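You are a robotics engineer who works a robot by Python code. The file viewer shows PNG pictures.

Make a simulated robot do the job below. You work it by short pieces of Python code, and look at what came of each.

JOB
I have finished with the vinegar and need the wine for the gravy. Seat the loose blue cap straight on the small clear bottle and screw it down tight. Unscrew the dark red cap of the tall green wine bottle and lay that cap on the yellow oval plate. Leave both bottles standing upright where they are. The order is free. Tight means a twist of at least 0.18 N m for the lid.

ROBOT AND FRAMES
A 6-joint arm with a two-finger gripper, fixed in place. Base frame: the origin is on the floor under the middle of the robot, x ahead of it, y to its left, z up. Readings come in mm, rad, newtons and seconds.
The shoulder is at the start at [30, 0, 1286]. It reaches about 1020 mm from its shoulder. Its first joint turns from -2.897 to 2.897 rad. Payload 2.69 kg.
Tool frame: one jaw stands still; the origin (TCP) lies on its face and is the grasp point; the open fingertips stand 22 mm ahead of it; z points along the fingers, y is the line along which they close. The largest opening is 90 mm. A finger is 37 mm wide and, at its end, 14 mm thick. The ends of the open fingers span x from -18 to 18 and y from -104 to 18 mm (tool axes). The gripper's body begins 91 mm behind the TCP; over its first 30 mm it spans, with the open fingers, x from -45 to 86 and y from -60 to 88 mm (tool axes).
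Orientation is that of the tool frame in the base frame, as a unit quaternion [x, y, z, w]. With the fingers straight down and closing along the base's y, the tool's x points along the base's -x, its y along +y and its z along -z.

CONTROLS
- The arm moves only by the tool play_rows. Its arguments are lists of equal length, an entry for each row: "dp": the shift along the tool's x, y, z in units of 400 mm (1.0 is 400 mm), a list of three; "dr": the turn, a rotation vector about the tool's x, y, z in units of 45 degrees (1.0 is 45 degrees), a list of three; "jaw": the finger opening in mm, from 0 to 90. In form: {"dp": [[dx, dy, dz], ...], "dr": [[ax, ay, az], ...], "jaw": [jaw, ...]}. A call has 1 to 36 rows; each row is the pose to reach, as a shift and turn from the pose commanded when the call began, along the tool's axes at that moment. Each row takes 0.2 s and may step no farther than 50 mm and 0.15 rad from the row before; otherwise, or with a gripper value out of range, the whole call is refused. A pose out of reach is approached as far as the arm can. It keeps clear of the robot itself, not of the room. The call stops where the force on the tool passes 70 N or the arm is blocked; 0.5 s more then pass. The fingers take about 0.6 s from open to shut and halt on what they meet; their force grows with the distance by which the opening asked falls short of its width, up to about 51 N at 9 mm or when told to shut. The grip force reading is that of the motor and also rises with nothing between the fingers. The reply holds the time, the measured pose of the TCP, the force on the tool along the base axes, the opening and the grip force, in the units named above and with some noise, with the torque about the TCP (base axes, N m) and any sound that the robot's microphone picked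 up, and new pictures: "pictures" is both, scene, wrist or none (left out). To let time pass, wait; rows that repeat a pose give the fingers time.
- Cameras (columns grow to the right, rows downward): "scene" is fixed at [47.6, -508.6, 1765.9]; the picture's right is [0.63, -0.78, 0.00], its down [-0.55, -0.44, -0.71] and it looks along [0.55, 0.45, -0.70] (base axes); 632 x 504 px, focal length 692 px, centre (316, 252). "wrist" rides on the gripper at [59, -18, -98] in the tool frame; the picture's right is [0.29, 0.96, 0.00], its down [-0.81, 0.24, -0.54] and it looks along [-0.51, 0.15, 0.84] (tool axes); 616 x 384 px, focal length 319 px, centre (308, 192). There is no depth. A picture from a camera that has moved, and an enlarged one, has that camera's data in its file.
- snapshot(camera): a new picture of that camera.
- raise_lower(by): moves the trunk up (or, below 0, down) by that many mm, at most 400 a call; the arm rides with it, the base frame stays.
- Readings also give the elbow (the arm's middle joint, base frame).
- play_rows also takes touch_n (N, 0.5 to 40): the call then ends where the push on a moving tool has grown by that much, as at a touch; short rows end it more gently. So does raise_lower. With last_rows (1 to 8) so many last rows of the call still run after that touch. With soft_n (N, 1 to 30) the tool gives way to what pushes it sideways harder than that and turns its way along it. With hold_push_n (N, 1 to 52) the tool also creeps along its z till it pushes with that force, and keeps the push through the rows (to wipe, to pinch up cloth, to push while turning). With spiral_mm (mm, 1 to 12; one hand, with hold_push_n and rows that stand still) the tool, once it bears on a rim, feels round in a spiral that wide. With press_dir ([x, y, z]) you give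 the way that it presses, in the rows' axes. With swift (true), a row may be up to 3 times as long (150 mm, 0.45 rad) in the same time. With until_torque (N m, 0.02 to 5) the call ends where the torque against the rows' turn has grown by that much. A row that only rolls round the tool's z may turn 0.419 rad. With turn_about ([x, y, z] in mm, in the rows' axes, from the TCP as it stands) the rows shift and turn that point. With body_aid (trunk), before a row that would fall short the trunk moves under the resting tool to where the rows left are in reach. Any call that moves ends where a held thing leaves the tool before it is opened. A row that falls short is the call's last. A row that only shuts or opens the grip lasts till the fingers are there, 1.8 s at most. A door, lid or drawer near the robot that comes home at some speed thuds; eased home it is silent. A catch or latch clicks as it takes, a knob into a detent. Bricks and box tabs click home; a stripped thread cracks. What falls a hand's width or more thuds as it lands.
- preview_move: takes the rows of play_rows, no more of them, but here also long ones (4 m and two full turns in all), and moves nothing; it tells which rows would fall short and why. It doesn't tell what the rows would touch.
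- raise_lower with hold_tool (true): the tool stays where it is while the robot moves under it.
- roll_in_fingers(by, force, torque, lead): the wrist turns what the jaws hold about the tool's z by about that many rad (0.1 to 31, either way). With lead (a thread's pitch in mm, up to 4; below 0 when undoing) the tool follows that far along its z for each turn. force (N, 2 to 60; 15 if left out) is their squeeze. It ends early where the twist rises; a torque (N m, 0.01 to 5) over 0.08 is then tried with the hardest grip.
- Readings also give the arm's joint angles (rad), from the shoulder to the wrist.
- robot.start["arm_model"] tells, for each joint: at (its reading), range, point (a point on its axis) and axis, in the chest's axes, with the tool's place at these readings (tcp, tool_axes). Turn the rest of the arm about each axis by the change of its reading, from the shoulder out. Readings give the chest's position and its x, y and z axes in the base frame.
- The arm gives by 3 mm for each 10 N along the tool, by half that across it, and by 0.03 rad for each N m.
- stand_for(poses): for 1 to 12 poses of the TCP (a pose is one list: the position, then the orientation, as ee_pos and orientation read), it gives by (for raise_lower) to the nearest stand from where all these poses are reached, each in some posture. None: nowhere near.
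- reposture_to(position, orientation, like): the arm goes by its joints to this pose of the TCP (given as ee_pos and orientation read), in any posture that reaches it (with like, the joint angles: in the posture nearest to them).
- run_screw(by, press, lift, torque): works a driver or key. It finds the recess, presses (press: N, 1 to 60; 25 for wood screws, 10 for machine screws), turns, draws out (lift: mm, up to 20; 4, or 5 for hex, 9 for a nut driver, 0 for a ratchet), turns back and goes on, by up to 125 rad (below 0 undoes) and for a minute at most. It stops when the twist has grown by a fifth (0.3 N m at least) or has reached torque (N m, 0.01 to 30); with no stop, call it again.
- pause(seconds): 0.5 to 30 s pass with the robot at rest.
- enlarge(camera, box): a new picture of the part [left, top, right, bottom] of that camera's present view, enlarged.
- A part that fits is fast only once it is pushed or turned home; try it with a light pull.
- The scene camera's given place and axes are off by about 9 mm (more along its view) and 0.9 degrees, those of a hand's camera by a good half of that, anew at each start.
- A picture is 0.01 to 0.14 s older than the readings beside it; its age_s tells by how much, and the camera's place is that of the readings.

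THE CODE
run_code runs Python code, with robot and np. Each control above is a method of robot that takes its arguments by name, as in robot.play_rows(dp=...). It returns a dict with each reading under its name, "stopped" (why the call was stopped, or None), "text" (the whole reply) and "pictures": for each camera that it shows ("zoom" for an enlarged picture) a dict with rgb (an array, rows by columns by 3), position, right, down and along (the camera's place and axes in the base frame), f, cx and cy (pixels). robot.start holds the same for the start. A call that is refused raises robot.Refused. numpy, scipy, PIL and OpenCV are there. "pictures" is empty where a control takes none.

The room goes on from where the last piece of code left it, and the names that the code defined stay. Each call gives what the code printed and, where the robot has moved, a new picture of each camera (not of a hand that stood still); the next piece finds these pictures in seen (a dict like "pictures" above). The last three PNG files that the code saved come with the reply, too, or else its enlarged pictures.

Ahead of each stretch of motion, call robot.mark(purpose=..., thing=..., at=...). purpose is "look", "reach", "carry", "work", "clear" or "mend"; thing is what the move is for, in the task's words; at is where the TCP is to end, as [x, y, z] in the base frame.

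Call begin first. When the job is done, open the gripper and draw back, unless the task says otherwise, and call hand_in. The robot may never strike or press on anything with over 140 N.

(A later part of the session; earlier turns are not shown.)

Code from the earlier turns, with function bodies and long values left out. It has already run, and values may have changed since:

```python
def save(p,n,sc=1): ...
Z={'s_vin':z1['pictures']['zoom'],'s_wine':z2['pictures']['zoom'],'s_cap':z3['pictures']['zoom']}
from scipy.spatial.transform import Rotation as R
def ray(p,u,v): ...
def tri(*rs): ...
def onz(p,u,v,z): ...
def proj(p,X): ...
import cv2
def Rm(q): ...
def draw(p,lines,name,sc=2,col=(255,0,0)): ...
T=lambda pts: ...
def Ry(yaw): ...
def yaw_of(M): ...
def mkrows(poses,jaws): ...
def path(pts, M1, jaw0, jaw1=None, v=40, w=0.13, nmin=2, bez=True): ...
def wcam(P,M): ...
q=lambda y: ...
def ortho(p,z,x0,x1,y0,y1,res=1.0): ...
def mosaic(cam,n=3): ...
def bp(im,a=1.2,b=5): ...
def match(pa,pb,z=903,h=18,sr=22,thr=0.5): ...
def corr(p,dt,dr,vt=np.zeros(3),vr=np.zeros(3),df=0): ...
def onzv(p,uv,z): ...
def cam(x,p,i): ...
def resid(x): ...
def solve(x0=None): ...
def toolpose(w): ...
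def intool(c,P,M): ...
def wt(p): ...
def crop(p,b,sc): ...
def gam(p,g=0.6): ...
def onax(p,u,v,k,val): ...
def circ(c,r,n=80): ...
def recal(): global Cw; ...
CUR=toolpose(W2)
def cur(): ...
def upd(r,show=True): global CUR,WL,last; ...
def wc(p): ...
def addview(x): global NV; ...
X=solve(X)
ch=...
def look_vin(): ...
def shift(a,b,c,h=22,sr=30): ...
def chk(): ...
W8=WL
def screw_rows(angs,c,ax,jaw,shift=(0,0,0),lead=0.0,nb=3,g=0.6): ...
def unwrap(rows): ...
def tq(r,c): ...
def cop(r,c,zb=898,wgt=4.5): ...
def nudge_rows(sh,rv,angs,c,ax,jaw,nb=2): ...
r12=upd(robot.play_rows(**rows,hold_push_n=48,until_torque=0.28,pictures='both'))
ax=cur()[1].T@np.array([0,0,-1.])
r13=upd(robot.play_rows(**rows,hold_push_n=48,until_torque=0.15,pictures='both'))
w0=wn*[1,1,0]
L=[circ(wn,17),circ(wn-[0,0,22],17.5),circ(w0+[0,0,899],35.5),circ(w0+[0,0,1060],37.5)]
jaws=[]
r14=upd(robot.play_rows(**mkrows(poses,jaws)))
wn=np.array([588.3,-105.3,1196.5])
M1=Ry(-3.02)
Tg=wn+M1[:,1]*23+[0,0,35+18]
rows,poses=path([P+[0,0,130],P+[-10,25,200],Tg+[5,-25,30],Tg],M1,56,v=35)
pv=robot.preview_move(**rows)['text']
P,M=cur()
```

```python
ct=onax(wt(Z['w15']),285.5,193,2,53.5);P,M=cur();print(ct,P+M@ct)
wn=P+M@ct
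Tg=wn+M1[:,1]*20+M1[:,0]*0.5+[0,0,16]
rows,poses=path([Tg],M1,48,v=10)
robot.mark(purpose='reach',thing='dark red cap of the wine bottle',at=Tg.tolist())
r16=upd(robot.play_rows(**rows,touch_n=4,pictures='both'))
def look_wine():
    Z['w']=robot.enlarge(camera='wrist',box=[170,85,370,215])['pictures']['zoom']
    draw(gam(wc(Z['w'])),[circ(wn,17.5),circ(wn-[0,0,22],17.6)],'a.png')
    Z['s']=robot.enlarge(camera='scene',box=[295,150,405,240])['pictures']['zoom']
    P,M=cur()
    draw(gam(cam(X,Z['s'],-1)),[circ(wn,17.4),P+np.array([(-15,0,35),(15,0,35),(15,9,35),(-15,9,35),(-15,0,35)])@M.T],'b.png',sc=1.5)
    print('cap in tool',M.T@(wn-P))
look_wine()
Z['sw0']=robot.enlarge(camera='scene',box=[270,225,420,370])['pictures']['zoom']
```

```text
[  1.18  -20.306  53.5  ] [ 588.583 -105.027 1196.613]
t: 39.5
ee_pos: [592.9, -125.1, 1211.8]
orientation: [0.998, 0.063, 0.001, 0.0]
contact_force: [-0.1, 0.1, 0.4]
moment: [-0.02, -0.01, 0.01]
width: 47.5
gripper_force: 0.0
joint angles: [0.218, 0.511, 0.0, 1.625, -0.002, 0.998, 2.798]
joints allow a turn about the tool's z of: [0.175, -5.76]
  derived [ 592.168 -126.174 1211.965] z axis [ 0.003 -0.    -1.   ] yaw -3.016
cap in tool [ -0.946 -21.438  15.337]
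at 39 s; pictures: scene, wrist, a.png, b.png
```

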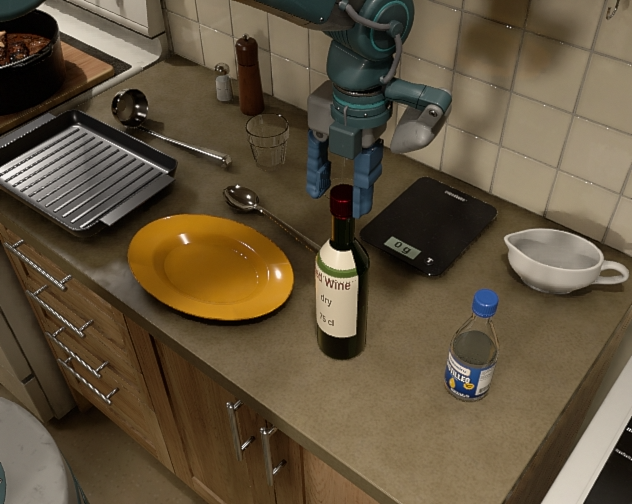

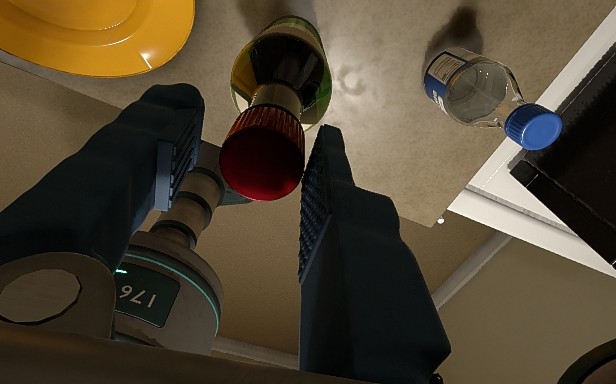

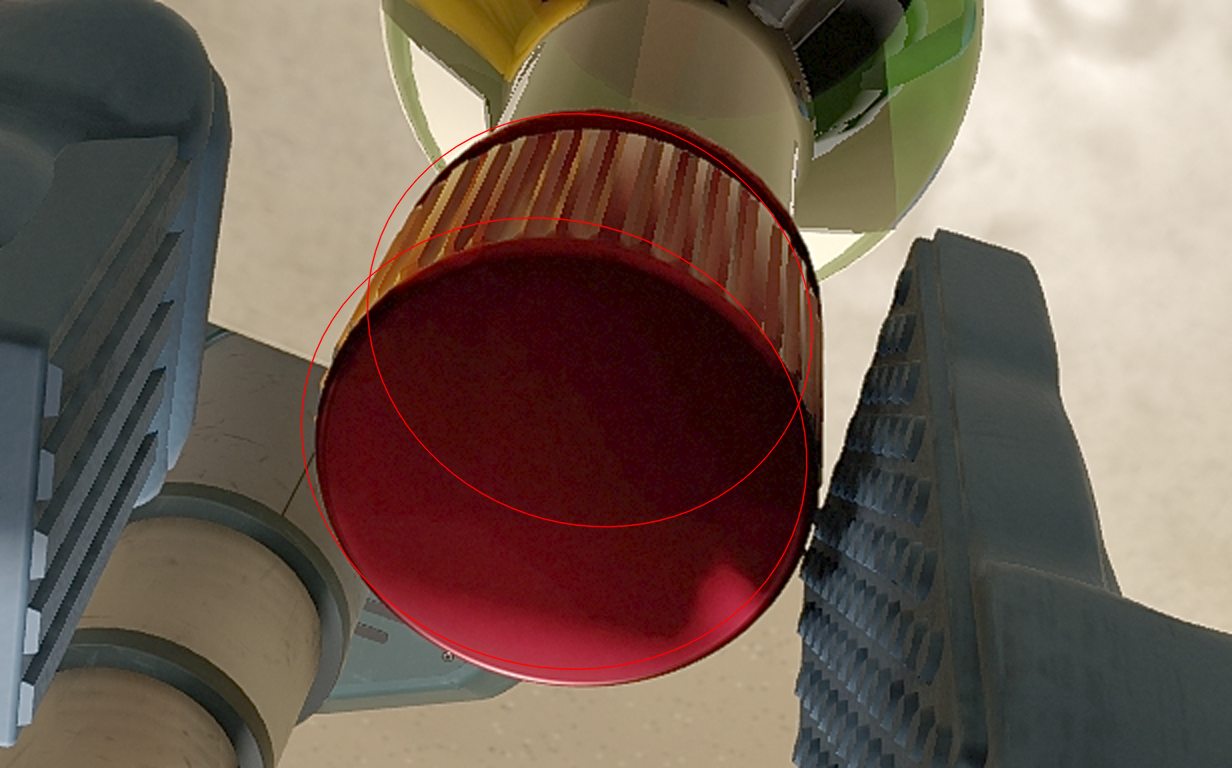

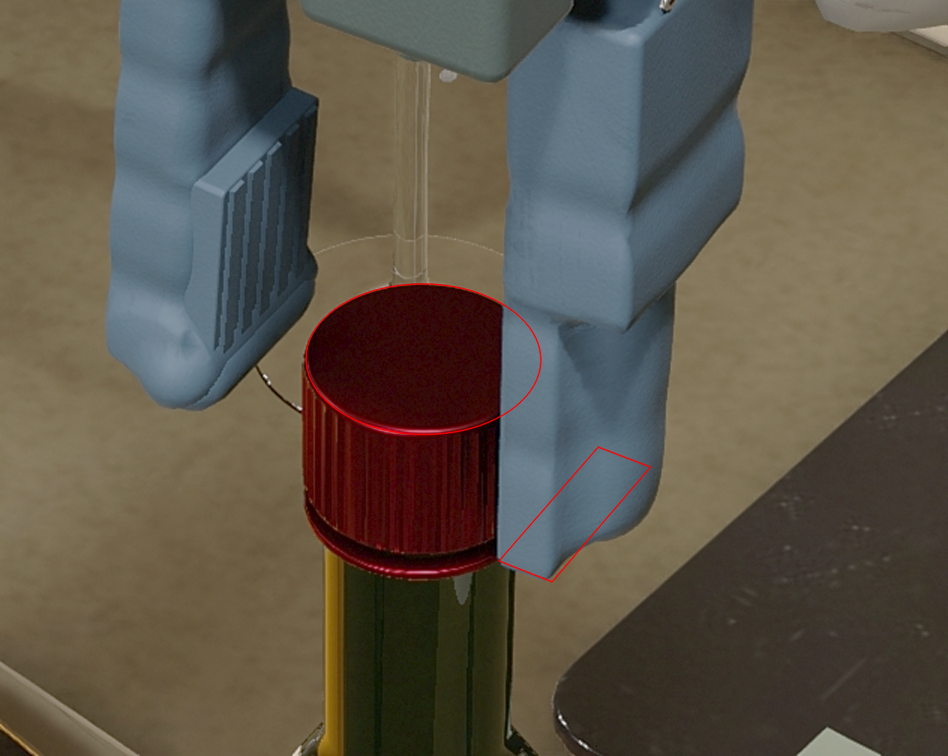

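```python
ct=onax(wt(Z['w']),283,229,2,15.3);print(ct)
d=np.array([-0.6,ct[1]+18.0,0])
robot.mark(purpose='reach',thing='dark red cap of the wine bottle',at=(CUR[0]+CUR[1]@d).tolist())
r17=upd(robot.play_rows(dp=[(d/400).tolist()]*4,dr=[[0,0,0]]*4,jaw=[43,38,32,22]))
Z['w17']=robot.enlarge(camera='wrist',box=[170,85,370,215])['pictures']['zoom']
cw=np.array([ct[0]+0.6,-18.0,37.3]);cop(r17,cw,wgt=12)
draw(gam(wt(Z['w17'])),[circ(cw,17.7),circ(cw-[0,0,22],17.5)],'a.png')
assert 31<r17['width']<38 and np.linalg.norm(r17['contact_force'])<8
axw=cur()[1].T@np.array([0,0,-1.])
rows,poses=nudge_rows((-0.8,0.15,0),(-0.011,-0.002,0),[0]*8,cw,axw,22,nb=4)
robot.mark(purpose='work',thing='dark red cap of the wine bottle',at=poses[-1][0].tolist())
r18=upd(robot.play_rows(**rows,hold_push_n=44,pictures='both'));cop(r18,cw,wgt=12)
def wchk(name='b.png'):
    Z['sw']=robot.enlarge(camera='scene',box=[270,225,420,370])['pictures']['zoom']
    for c in [(305,85),(280,205),(250,262),(252,328),(345,375)]:print(c,*shift(Z['sw0'],Z['sw'],c))
    save(Z['sw'],name)
wchk()
```

```text
[ -0.619 -20.736  15.3  ]
t: 41.1
ee_pos: [592.0, -121.8, 1211.3]
orientation: [0.998, 0.058, -0.001, 0.0]
contact_force: [0.7, 0.8, 0.2]
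mean force: [0.01, 0.4, 0.01]
moment: [0.01, 0.03, 0.01]
width: 33.7
gripper_force: 49.1
joint angles: [0.215, 0.511, 0.0, 1.628, -0.002, 0.998, 2.812]
joints allow a turn about the tool's z of: [0.175, -5.76]
  derived [ 590.709 -122.488 1211.412] z axis [-0.001 -0.002 -1.   ] yaw -3.024
F [0.01 0.4  0.01] centre of pressure [-2.757 -9.621] twist 0.011
t: 43.0
ee_pos: [592.1, -121.4, 1210.8]
orientation: [0.998, 0.06, 0.006, -0.003]
contact_force: [-0.2, 2.6, 42.0]
mean force: [-0.56, 1.85, 43.21]
moment: [0.67, 0.24, 0.12]
width: 33.7
gripper_force: 48.2
joint angles: [0.218, 0.524, 0.0, 1.616, 0.01, 0.995, 2.798]
joints allow a turn about the tool's z of: [0.175, -5.76]
  derived [ 590.829 -122.64  1210.594] z axis [ 0.009  0.008 -1.   ] yaw -3.023
F [-0.56  1.85 43.21] centre of pressure [  0.236 -12.563] twist 0.113
(305, 85) 0 0 1.0
(280, 205) 0 0 0.95
(250, 262) 0 0 0.97
(252, 328) 0 0 0.99
(345, 375) 0 0 1.0
at 43 s; pictures: scene, wrist, a.png, b.png
```

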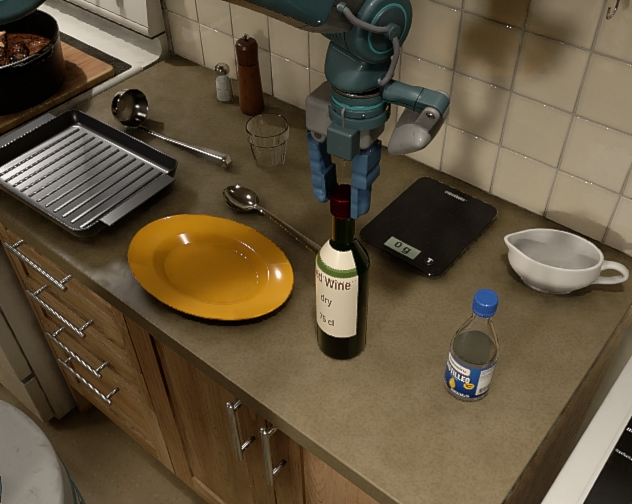

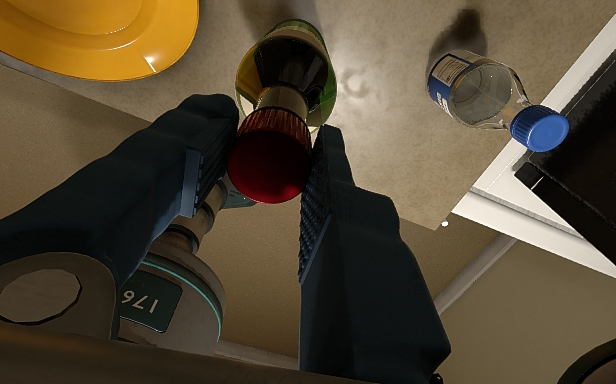

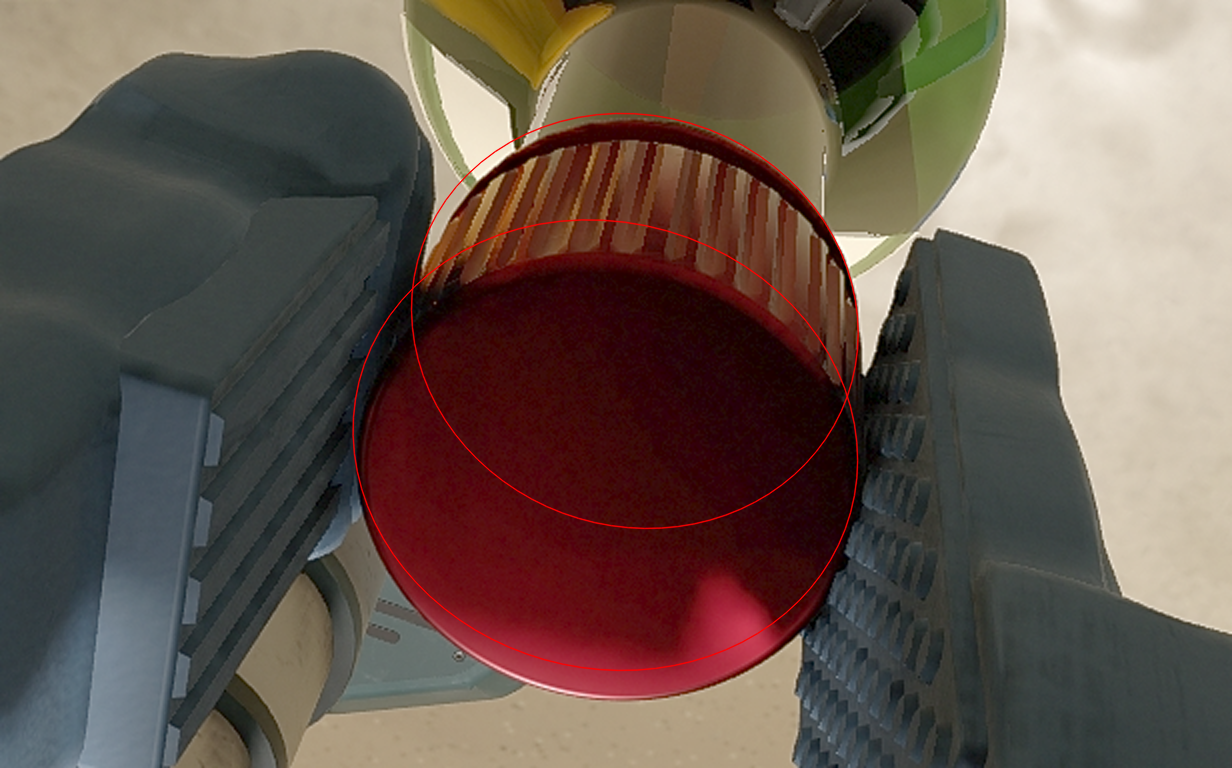

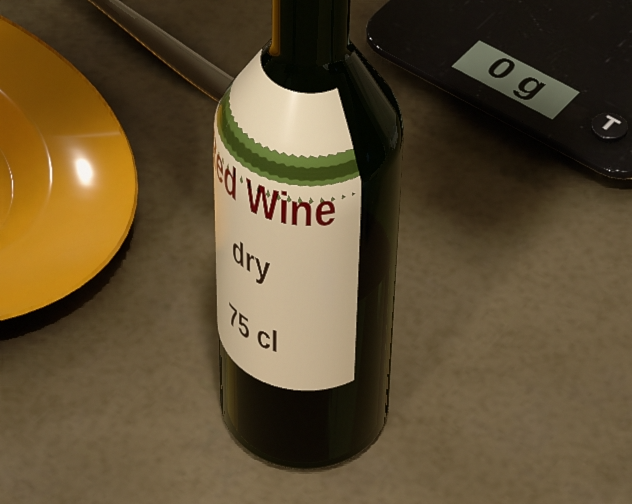

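```python
cw=np.array([-0.9,-17.6,36.8])
M17=toolpose(Z['w17'])[1]
Mc=R.from_rotvec([-0.011,-0.002,0]).as_matrix()@M17
axc=Mc.T@np.array([0,0,-1.]);print(axw,axc)
cc_=cw-[0,0,22]
rows,poses=nudge_rows((0,0.4,0),(0,0,0),-np.cumsum([0.015]+[0.03]*7),cc_,axc,22)
robot.mark(purpose='work',thing='dark red cap of the wine bottle',at=poses[-1][0].tolist())
r19=upd(robot.play_rows(**rows,hold_push_n=48,pictures='both'));cop(r19,cw,wgt=12)
wchk()
```

```text
[ 0.001 -0.002  1.   ] [ 0.001 -0.013  1.   ]
t: 45.2
ee_pos: [595.0, -122.6, 1204.3]
orientation: [0.986, 0.164, 0.006, -0.005]
contact_force: [-1.9, 0.6, 43.9]
moment: [0.87, 0.34, -0.44]
width: 33.1
gripper_force: 47.8
joint angles: [0.218, 0.538, 0.0, 1.611, 0.017, 0.986, 2.585]
joints allow a turn about the tool's z of: [0.349, -5.585]
  derived [ 595.058 -121.399 1204.776] z axis [ 0.01   0.012 -1.   ] yaw -2.813
F [-1.9  0.6 43.9] centre of pressure [ 9.173 -0.924] twist -0.468
(305, 85) 3 0 1.0
(280, 205) 5 1 0.97
(250, 262) 4 1 0.94
(252, 328) 4 1 0.94
(345, 375) 4 -1 0.99
at 45 s; pictures: scene, wrist, b.png
```

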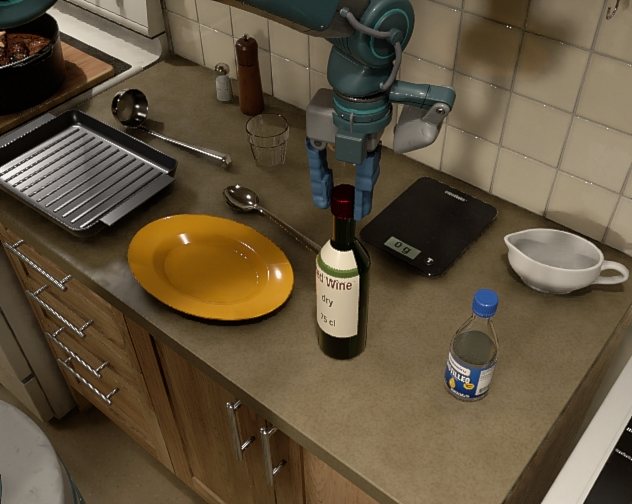

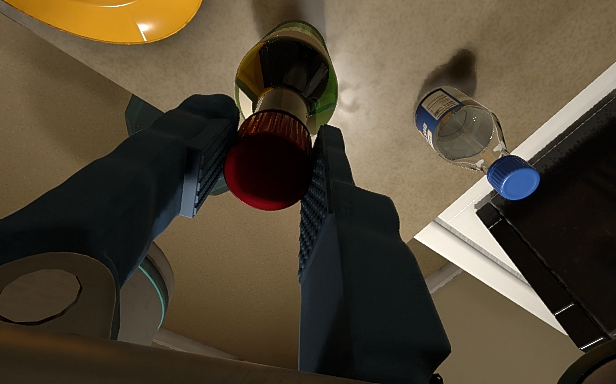

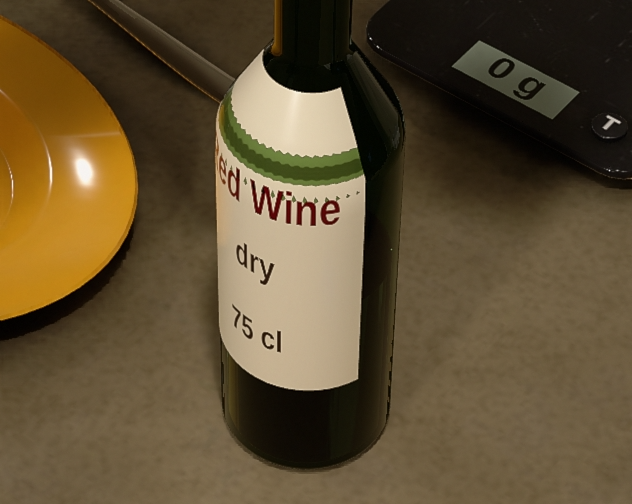

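```python
Z['w19']=robot.enlarge(camera='wrist',box=[170,85,370,215])['pictures']['zoom']
Z['s19_wc']=robot.enlarge(camera='scene',box=[305,172,385,240])['pictures']['zoom']
c19=cw-[0,0,6]
draw(gam(wt(Z['w19'])),[circ(c19,17.7),circ(c19-[0,0,22],17.5)],'a.png')
save(np.hstack([gam(Z['s13_wc'],0.5)['rgb'],gam(Z['s19_wc'],0.5)['rgb']]),'b.png',1.5)
def unroll(c,cen,r,z0,z1,a0,a1):
    A,Zz=np.meshgrid(np.radians(np.arange(a0,a1,0.125)),np.linspace(z0,z1,120))
    uv=proj(c,np.stack([cen[0]+r*np.cos(A),cen[1]+r*np.sin(A),cen[2]+Zz],-1)).astype(np.float32)-0.5
    return cv2.remap(gam(c,0.5)['rgb'],uv[...,0],uv[...,1],cv2.INTER_CUBIC)
save(np.vstack([unroll(wt(Z['w17']),cw,17.7,-24,4,-70,70),unroll(wt(Z['w19']),c19,17.7,-24,4,-70,70),
 unroll(cam(X,Z['s13_wc'],-1),wn,17.7,2,-26,147,287),unroll(cam(X,Z['s19_wc'],-1),wn+[0.6,-0.6,0],17.7,2,-26,147,287)]),'c.png')
```

```text
at 45 s; pictures: a.png, b.png, c.png
```

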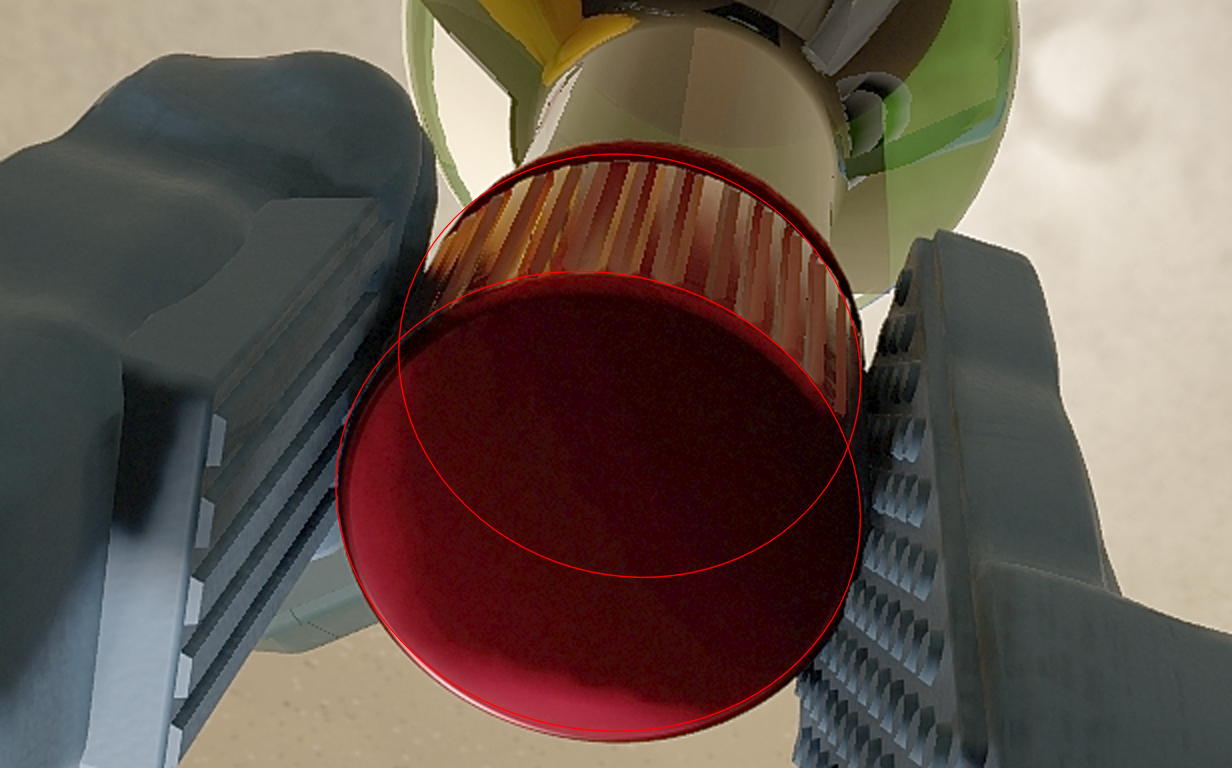

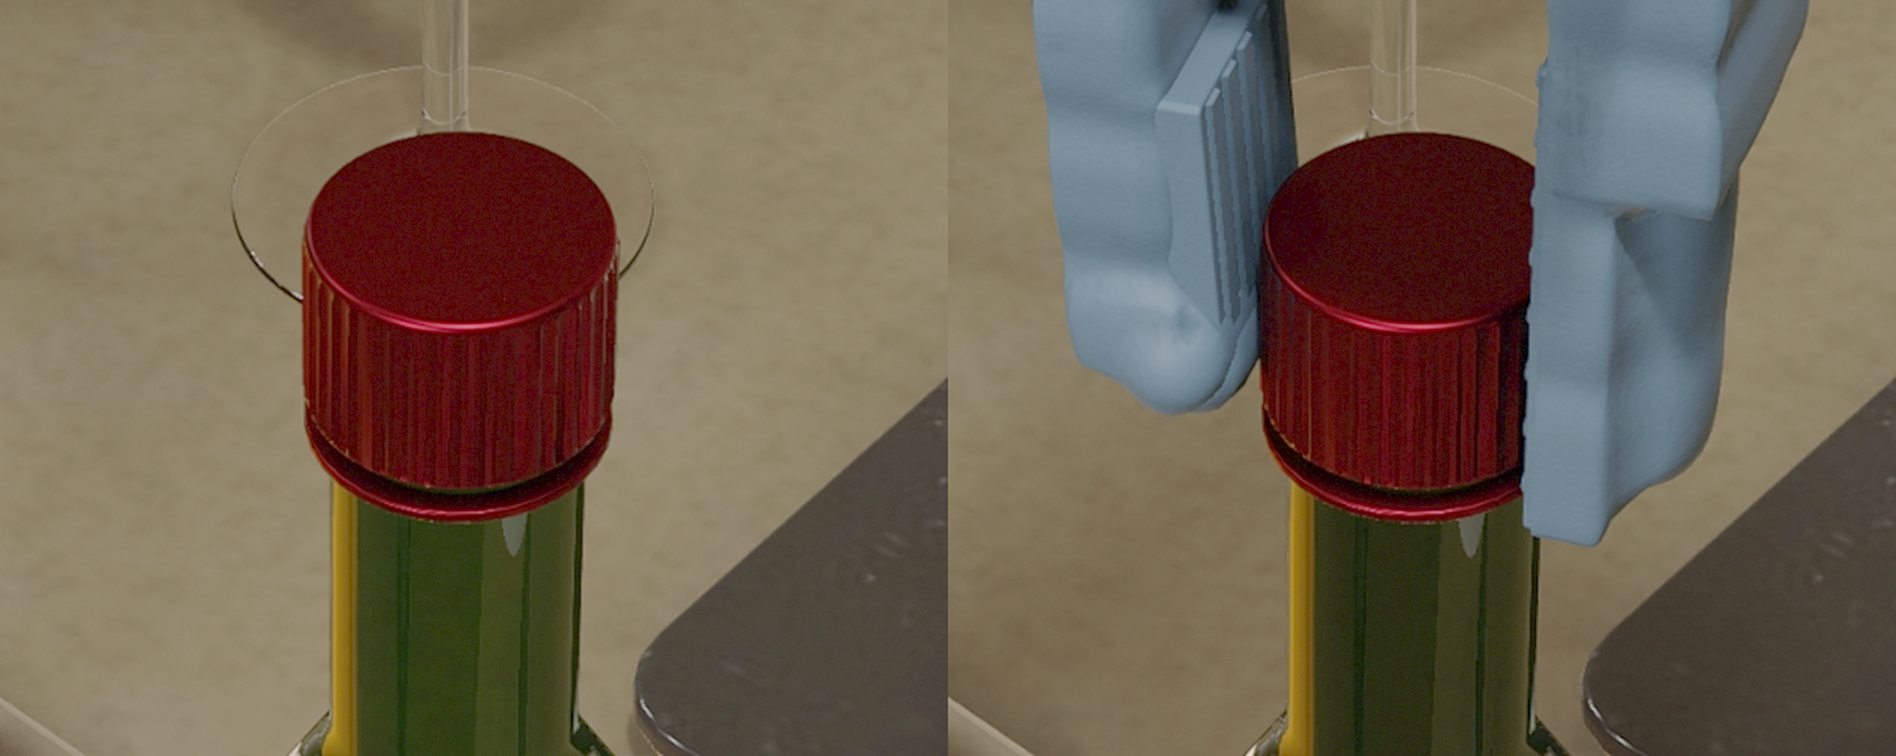

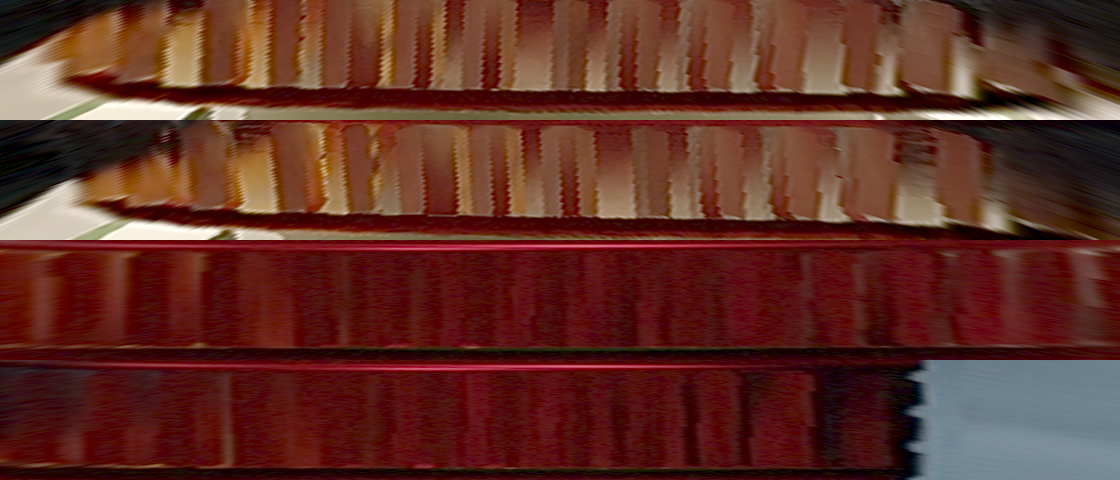

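```python
cw=np.array([-0.9,-17.6,30.5]);cc_=cw-[0,0,17]
def axcmd(Mc): return Mc.T@np.array([0,0,-1.])
Mc=Mc@R.from_rotvec(axc*-0.225).as_matrix()
rv=(0.004,0.001,0);Mc=R.from_rotvec(rv).as_matrix()@Mc;axc=axcmd(Mc)
angs=-np.cumsum([0,0,0,0.015]+[0.025]*6)
rows,poses=nudge_rows((-0.3,0.2,5),rv,angs,cc_,axc,0)
robot.mark(purpose='work',thing='dark red cap of the wine bottle',at=(poses[-1][0]-[0,0,5]).tolist())
r20=upd(robot.play_rows(**rows,hold_push_n=33,pictures='both'));cop(r20,cw,wgt=12)
Mc=Mc@R.from_rotvec(axc*angs[-1]).as_matrix()
wchk()
Z['w20']=robot.enlarge(camera='wrist',box=[170,85,370,215])['pictures']['zoom']
c20=cw+[0,0,cur()[0][2]-1204.8]
save(np.vstack([unroll(wt(Z['w19']),cw,17.7,-24,4,-70,70),unroll(wt(Z['w20']),c20,17.7,-24,4,-70,70)]),'c.png')
draw(gam(wt(Z['w20'])),[circ(c20,17.7),circ(c20-[0,0,22],17.5)],'a.png')
```

```text
t: 47.6
ee_pos: [598.9, -119.0, 1205.1]
orientation: [0.97, 0.244, 0.006, -0.004]
contact_force: [1.3, 1.0, 32.5]
moment: [0.82, 0.32, -0.49]
width: 33.1
gripper_force: 47.5
joint angles: [0.213, 0.539, 0.0, 1.604, 0.016, 0.991, 2.426]
joints allow a turn about the tool's z of: [0.524, -5.411]
  derived [ 599.316 -120.375 1204.378] z axis [ 0.008  0.011 -1.   ] yaw -2.648
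F [ 1.3  1.  32.5] centre of pressure [-9.653  0.299] twist -0.461
(305, 85) 4 -3 1.0
(280, 205) 20 -1 0.81
(250, 262) 18 3 0.61
(252, 328) 18 1 0.46
(345, 375) 16 -8 0.96
at 48 s; pictures: scene, wrist, b.png, c.png, a.png
```

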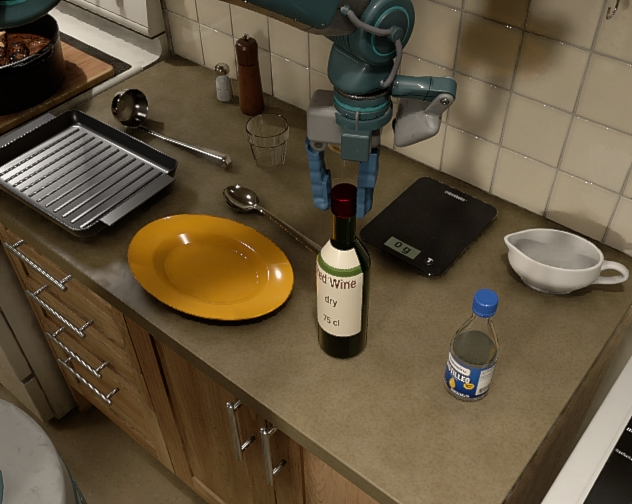

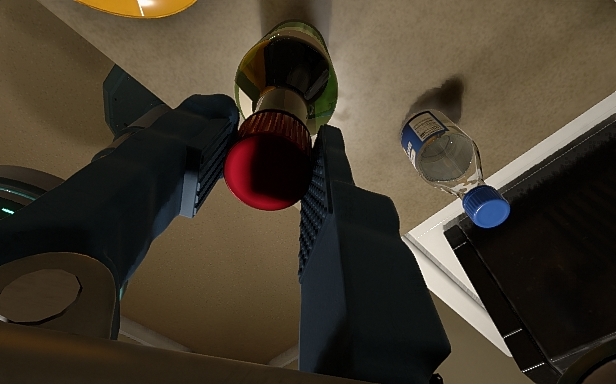

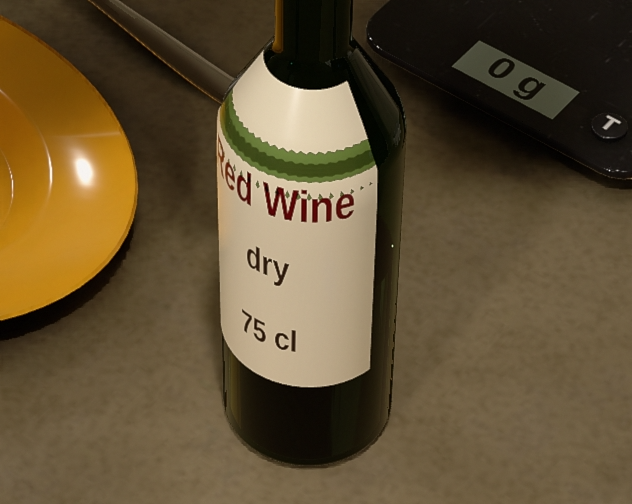

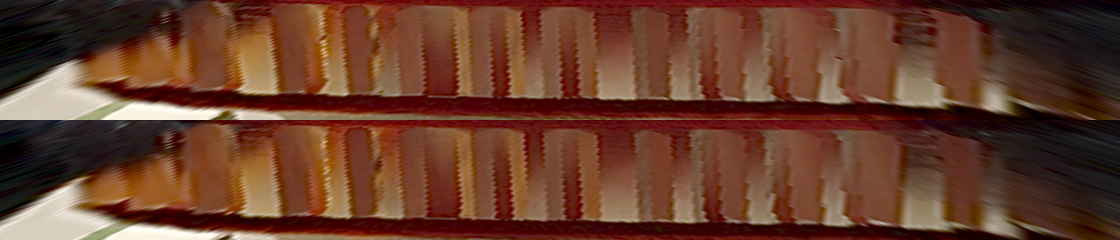

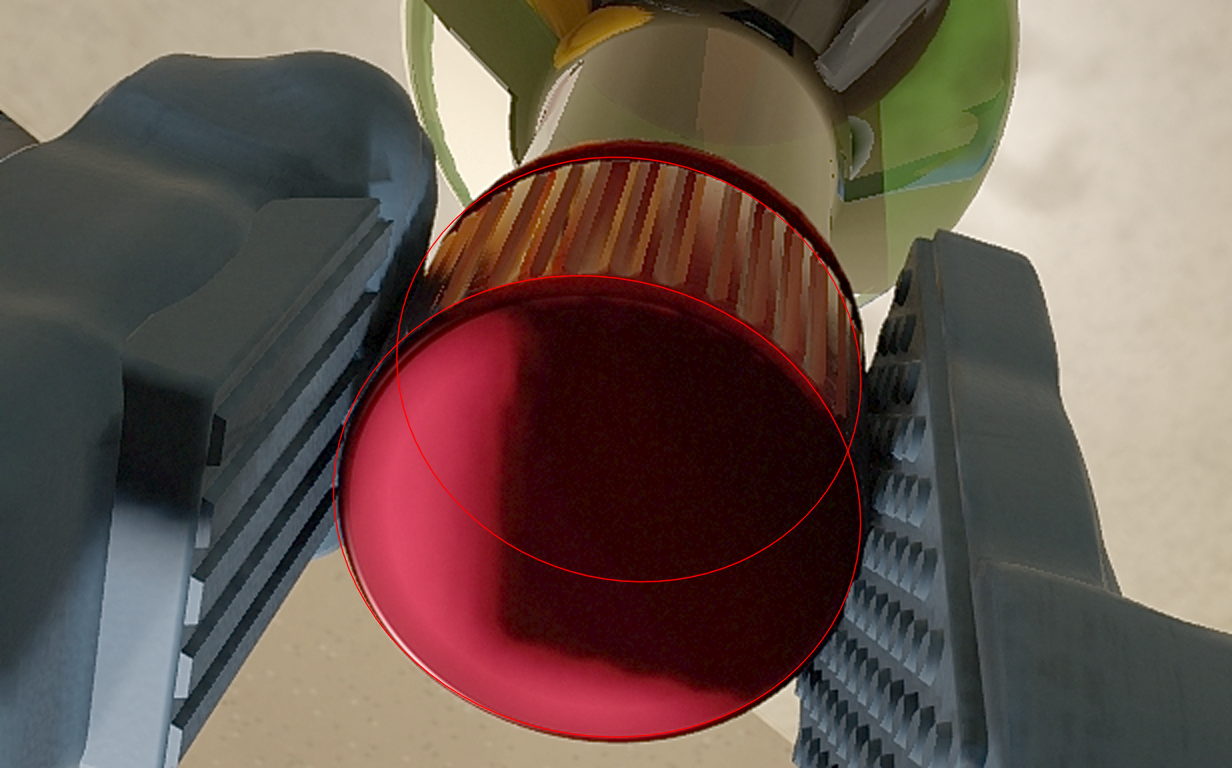

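```python
rv=(0.006,0.001,0);Mc=R.from_rotvec(rv).as_matrix()@Mc;axc=axcmd(Mc)
angs=-np.cumsum([0,0,0,0.012]+[0.022]*5)
rows,poses=nudge_rows((0.2,0.1,-3),rv,angs,cc_,axc,0)
robot.mark(purpose='work',thing='dark red cap of the wine bottle',at=(poses[-1][0]+[0,0,3]).tolist())
Z['sw20']=Z['sw']
r21=upd(robot.play_rows(**rows,hold_push_n=42,pictures='both'));cop(r21,cw,wgt=12)
Mc=Mc@R.from_rotvec(axc*angs[-1]).as_matrix()
wchk()
for c in [(305,85),(300,205),(268,262),(270,328),(360,370)]:print(c,*shift(Z['sw20'],Z['sw'],c))
Z['w21']=robot.enlarge(camera='wrist',box=[170,85,370,215])['pictures']['zoom']
c21=cw+[0,0,cur()[0][2]-1204.8]
save(np.vstack([unroll(wt(Z['w20']),c20,17.7,-24,4,-70,70),unroll(wt(Z['w21']),c21,17.7,-24,4,-70,70)]),'c.png')
```

```text
t: 49.7
ee_pos: [598.8, -118.2, 1204.7]
orientation: [0.953, 0.302, 0.007, -0.006]
contact_force: [2.6, 1.4, 41.7]
moment: [0.67, 0.54, -0.43]
width: 33.1
gripper_force: 48.0
joint angles: [0.211, 0.545, 0.0, 1.597, 0.021, 0.993, 2.307]
joints allow a turn about the tool's z of: [0.698, -5.236]
  derived [ 600.503 -119.245 1205.869] z axis [ 0.01   0.016 -1.   ] yaw -2.531
F [ 2.6  1.4 41.7] centre of pressure [-16.788  -6.714] twist -0.378
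(305, 85) 3 -3 1.0
(280, 205) 22 0 0.75
(250, 262) 20 4 0.53
(252, 328) 21 2 0.45
(345, 375) 16 -9 0.95
(305, 85) -1 0 1.0
(300, 205) 2 0 0.97
(268, 262) 2 1 0.95
(270, 328) 2 1 0.93
(360, 370) 1 -1 0.99
at 50 s; pictures: scene, wrist, b.png, c.png
```

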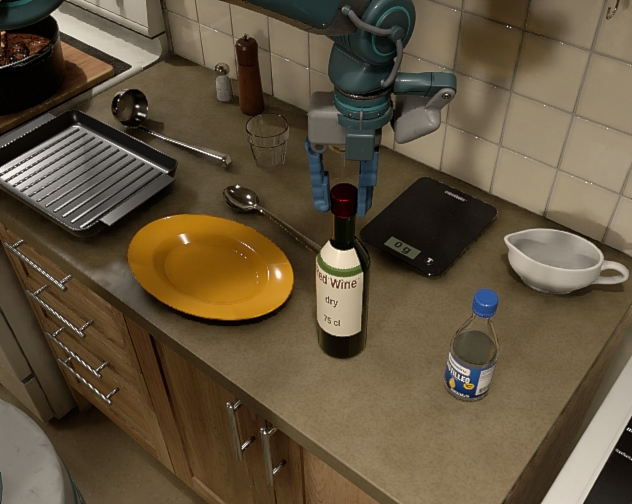

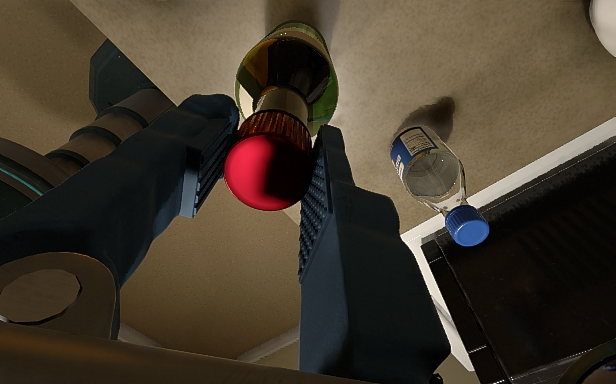

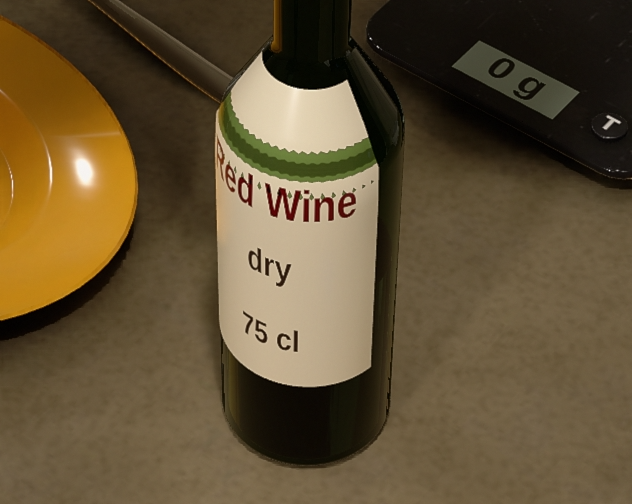

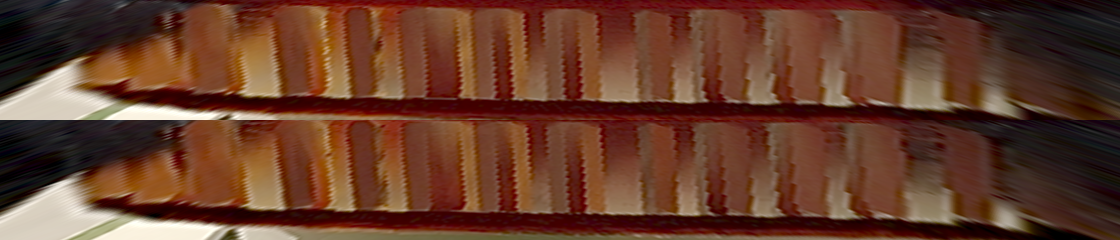

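```python
axc=axcmd(Mc)
angs=-np.cumsum([0.01,0.03,0.05,0.07,0.1,0.12,0.12,0.12,0.08])
rows,poses=nudge_rows((0.7,0.35,0),(0,0,0),angs,cc_,axc,0)
robot.mark(purpose='work',thing='dark red cap of the wine bottle',at=poses[-1][0].tolist())
Z['sw21']=Z['sw']
r22=upd(robot.play_rows(**rows,hold_push_n=41,pictures='both'));cop(r22,cw,wgt=12)
Mc=Mc@R.from_rotvec(axc*angs[-1]).as_matrix()
def wchk(name='b.png'):
    Z['sw']=robot.enlarge(camera='scene',box=[270,225,420,370])['pictures']['zoom']
    for c in [(305,85),(300,205),(268,262),(270,328),(360,370)]:print(c,*shift(Z['sw21'],Z['sw'],c))
    Z['swc']=robot.enlarge(camera='scene',box=[305,172,385,240])['pictures']['zoom']
    save(np.hstack([Z['sw']['rgb'],gam(Z['swc'])['rgb']]),name)
    P,M=cur();print('cap bottom',P+M@cw)
wchk()
```

```text
t: 52.0
ee_pos: [606.0, -107.1, 1204.3]
orientation: [0.788, 0.616, 0.001, -0.004]
contact_force: [1.6, 0.9, 42.3]
moment: [0.2, 0.91, -0.1]
width: 33.1
gripper_force: 48.3
joint angles: [0.188, 0.56, 0.0, 1.571, 0.009, 1.014, 1.623]
joints allow a turn about the tool's z of: [1.396, -4.538]
  derived [ 606.095 -108.875 1205.173] z axis [-0.004  0.008 -1.   ] yaw -1.815
F [ 1.6  0.9 42.3] centre of pressure [-12.235  -4.239] twist -0.079
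(305, 85) 0 0 1.0
(300, 205) 1 0 0.99
(268, 262) 1 0 0.96
(270, 328) 1 0 0.94
(360, 370) 0 0 1.0
cap bottom [ 588.669 -105.24  1174.776]
at 52 s; pictures: scene, wrist, b.png
```

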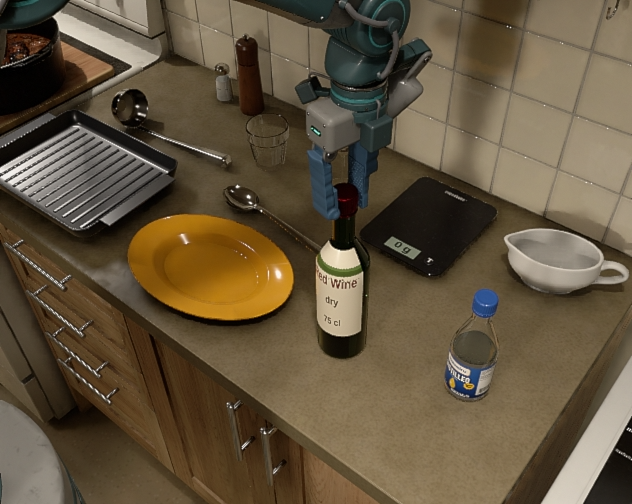

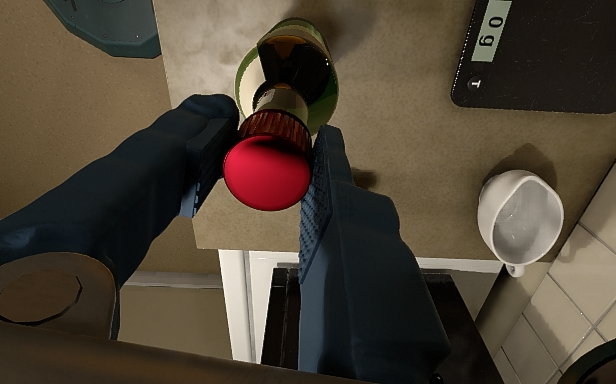

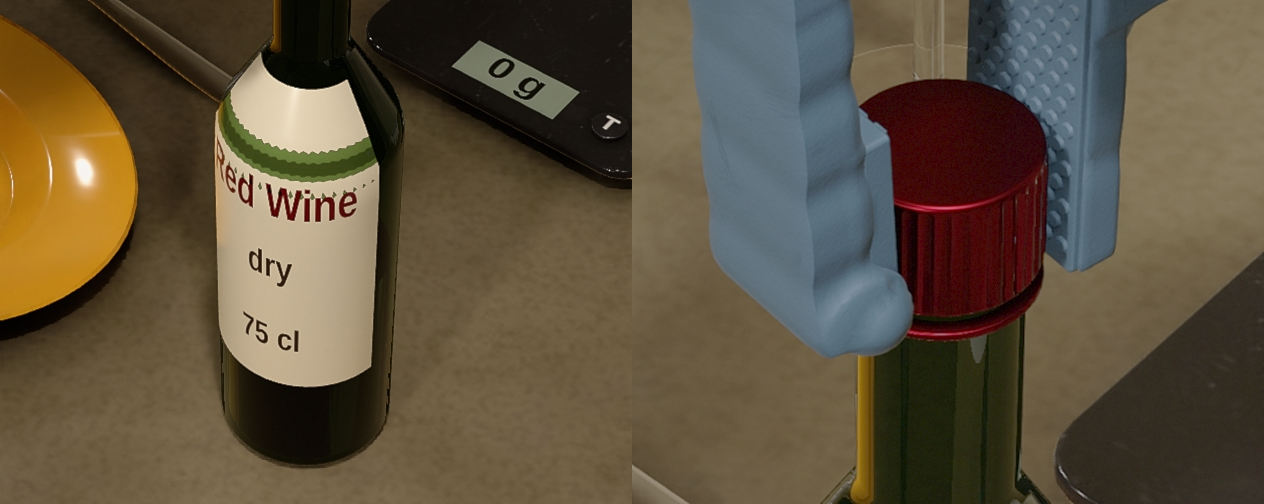

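```python
rv=np.cross(Mc@axw,[0,0,-1.])*0.75;print(rv);Mc=R.from_rotvec(rv).as_matrix()@Mc;axc=axcmd(Mc)
angs=-np.cumsum([0.04,0.09]+[0.147]*29+[0.07,0.03])
rows,poses=nudge_rows((1.0,0,5),rv,angs,cc_,axc,0,nb=3)
pv=robot.preview_move(**rows)['text'];print(angs[-1],pv);assert pv.startswith('every')
robot.mark(purpose='work',thing='dark red cap of the wine bottle',at=(poses[-1][0]-[0,0,3]).tolist())
r23=upd(robot.play_rows(**rows,hold_push_n=10,pictures='both'));cop(r23,cw,wgt=12)
Mc=Mc@R.from_rotvec(axc*angs[-1]).as_matrix()
wchk()
Z['w23']=robot.enlarge(camera='wrist',box=[170,85,370,215])['pictures']['zoom']
draw(gam(wt(Z['w23'])),[circ(cw,17.7),circ(cw-[0,0,22],17.5)],'a.png')
```

```text
[-0.002  0.002  0.   ]
-4.4929999999999986 every row is in reach
t: 59.0
ee_pos: [583.4, -120.7, 1207.8]
orientation: [0.974, -0.228, 0.002, -0.005]
contact_force: [0.7, 1.4, 11.8]
moment: [0.25, -0.1, 0.0]
width: 33.1
gripper_force: 48.8
joint angles: [0.218, 0.501, 0.0, 1.66, 0.01, 0.977, -2.906]
joints allow a turn about the tool's z of: [5.76, 0.0]
  derived [ 582.554 -119.833 1207.281] z axis [ 0.003  0.008 -1.   ] yaw 2.683
F [ 0.7  1.4 11.8] centre of pressure [ -8.405 -15.837] twist 0.002
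(305, 85) -2 0 0.99
(300, 205) 1 1 0.98
(268, 262) 1 1 0.99
(270, 328) 1 1 0.97
(360, 370) 0 0 1.0
cap bottom [ 589.635 -103.399 1176.94 ]
at 59 s; pictures: scene, wrist, b.png, a.png
```

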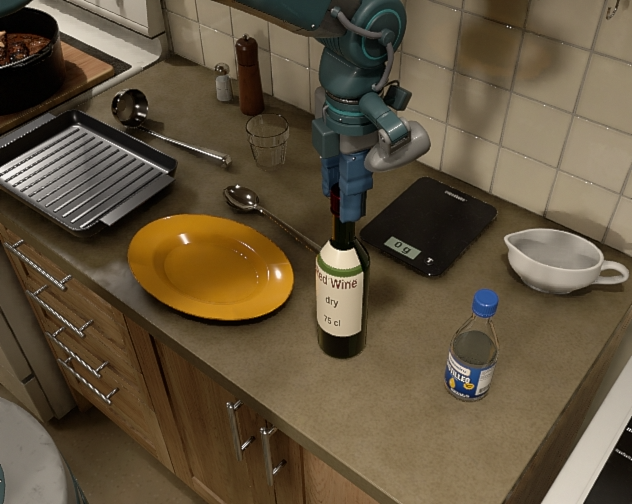

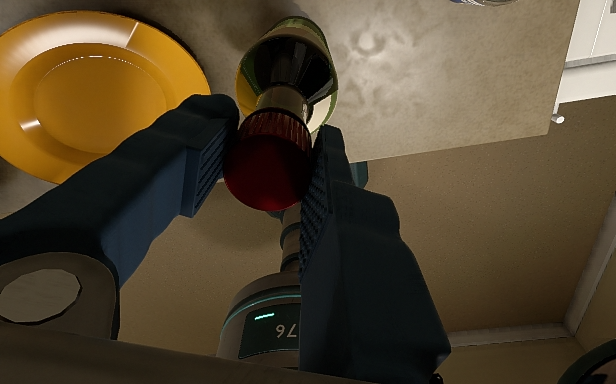

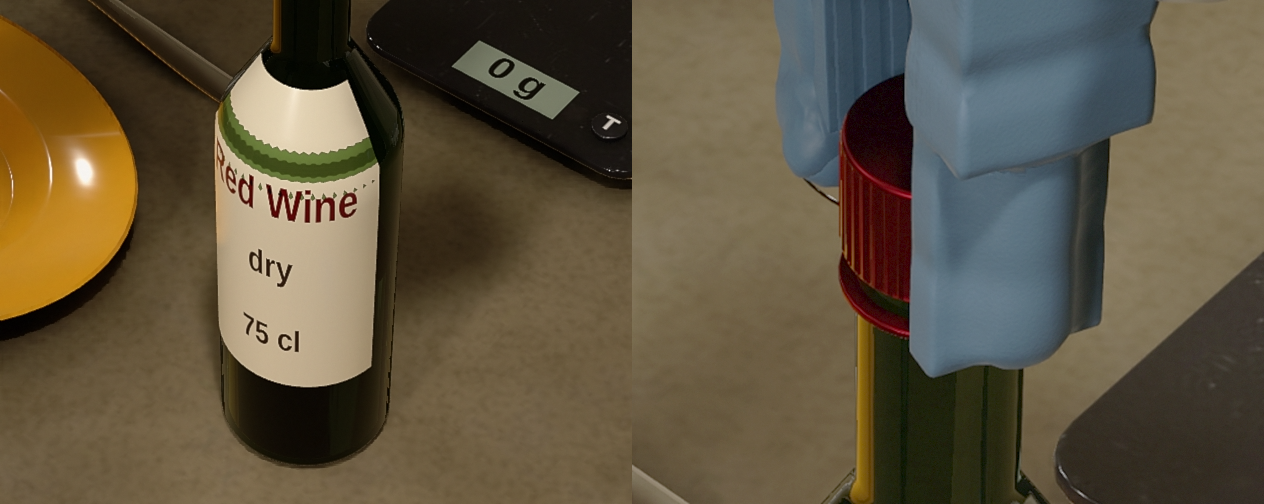

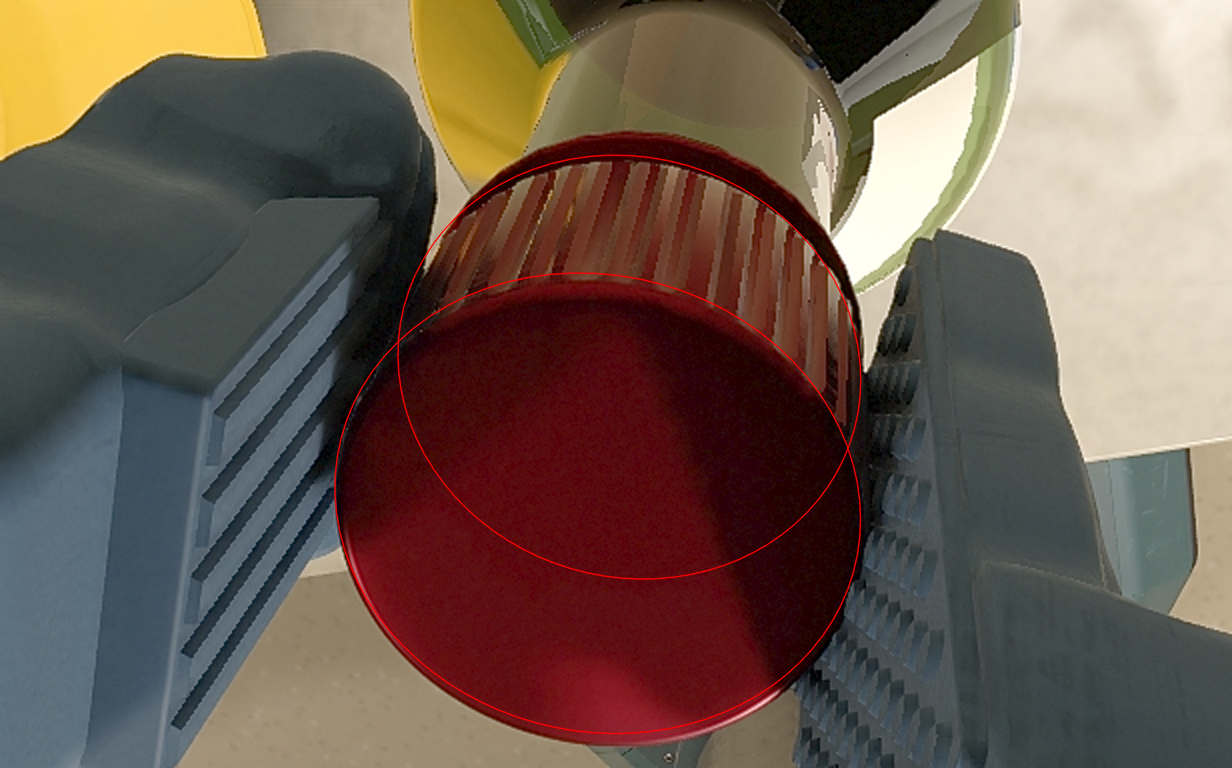

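```python
W23M=mosaic('wrist',2)
P,M=cur()
poses=[(P+np.array([0.3,0.3,k]),M) for k in (3,6,8,9.5,9.5,9.5)]
robot.mark(purpose='work',thing='dark red cap of the wine bottle',at=(P+[0,0,3]).tolist())
r24=upd(robot.play_rows(**mkrows(poses[:4],[0]*4),pictures='both'));cop(r24,cw,wgt=12)
wchk()
```

```text
t: 60.6
ee_pos: [581.1, -120.9, 1210.7]
orientation: [0.974, -0.226, -0.002, 0.0]
contact_force: [1.0, 1.0, -0.2]
moment: [-0.01, -0.01, 0.01]
width: 33.1
gripper_force: 48.4
joint angles: [0.216, 0.49, 0.0, 1.663, 0.0, 0.988, -2.899]
joints allow a turn about the tool's z of: [5.76, 0.0]
  derived [ 580.905 -120.892 1212.052] z axis [-0.002  0.002 -1.   ] yaw 2.684
F [ 1.   1.  -0.2] centre of pressure [-25.65  -27.186] twist 0.019
(305, 85) -1 1 1.0
(300, 205) 0 1 0.94
(268, 262) 0 1 0.93
(270, 328) 1 1 0.94
(360, 370) 0 0 1.0
cap bottom [ 587.801 -104.632 1181.574]
at 61 s; pictures: scene, wrist, b.png
```

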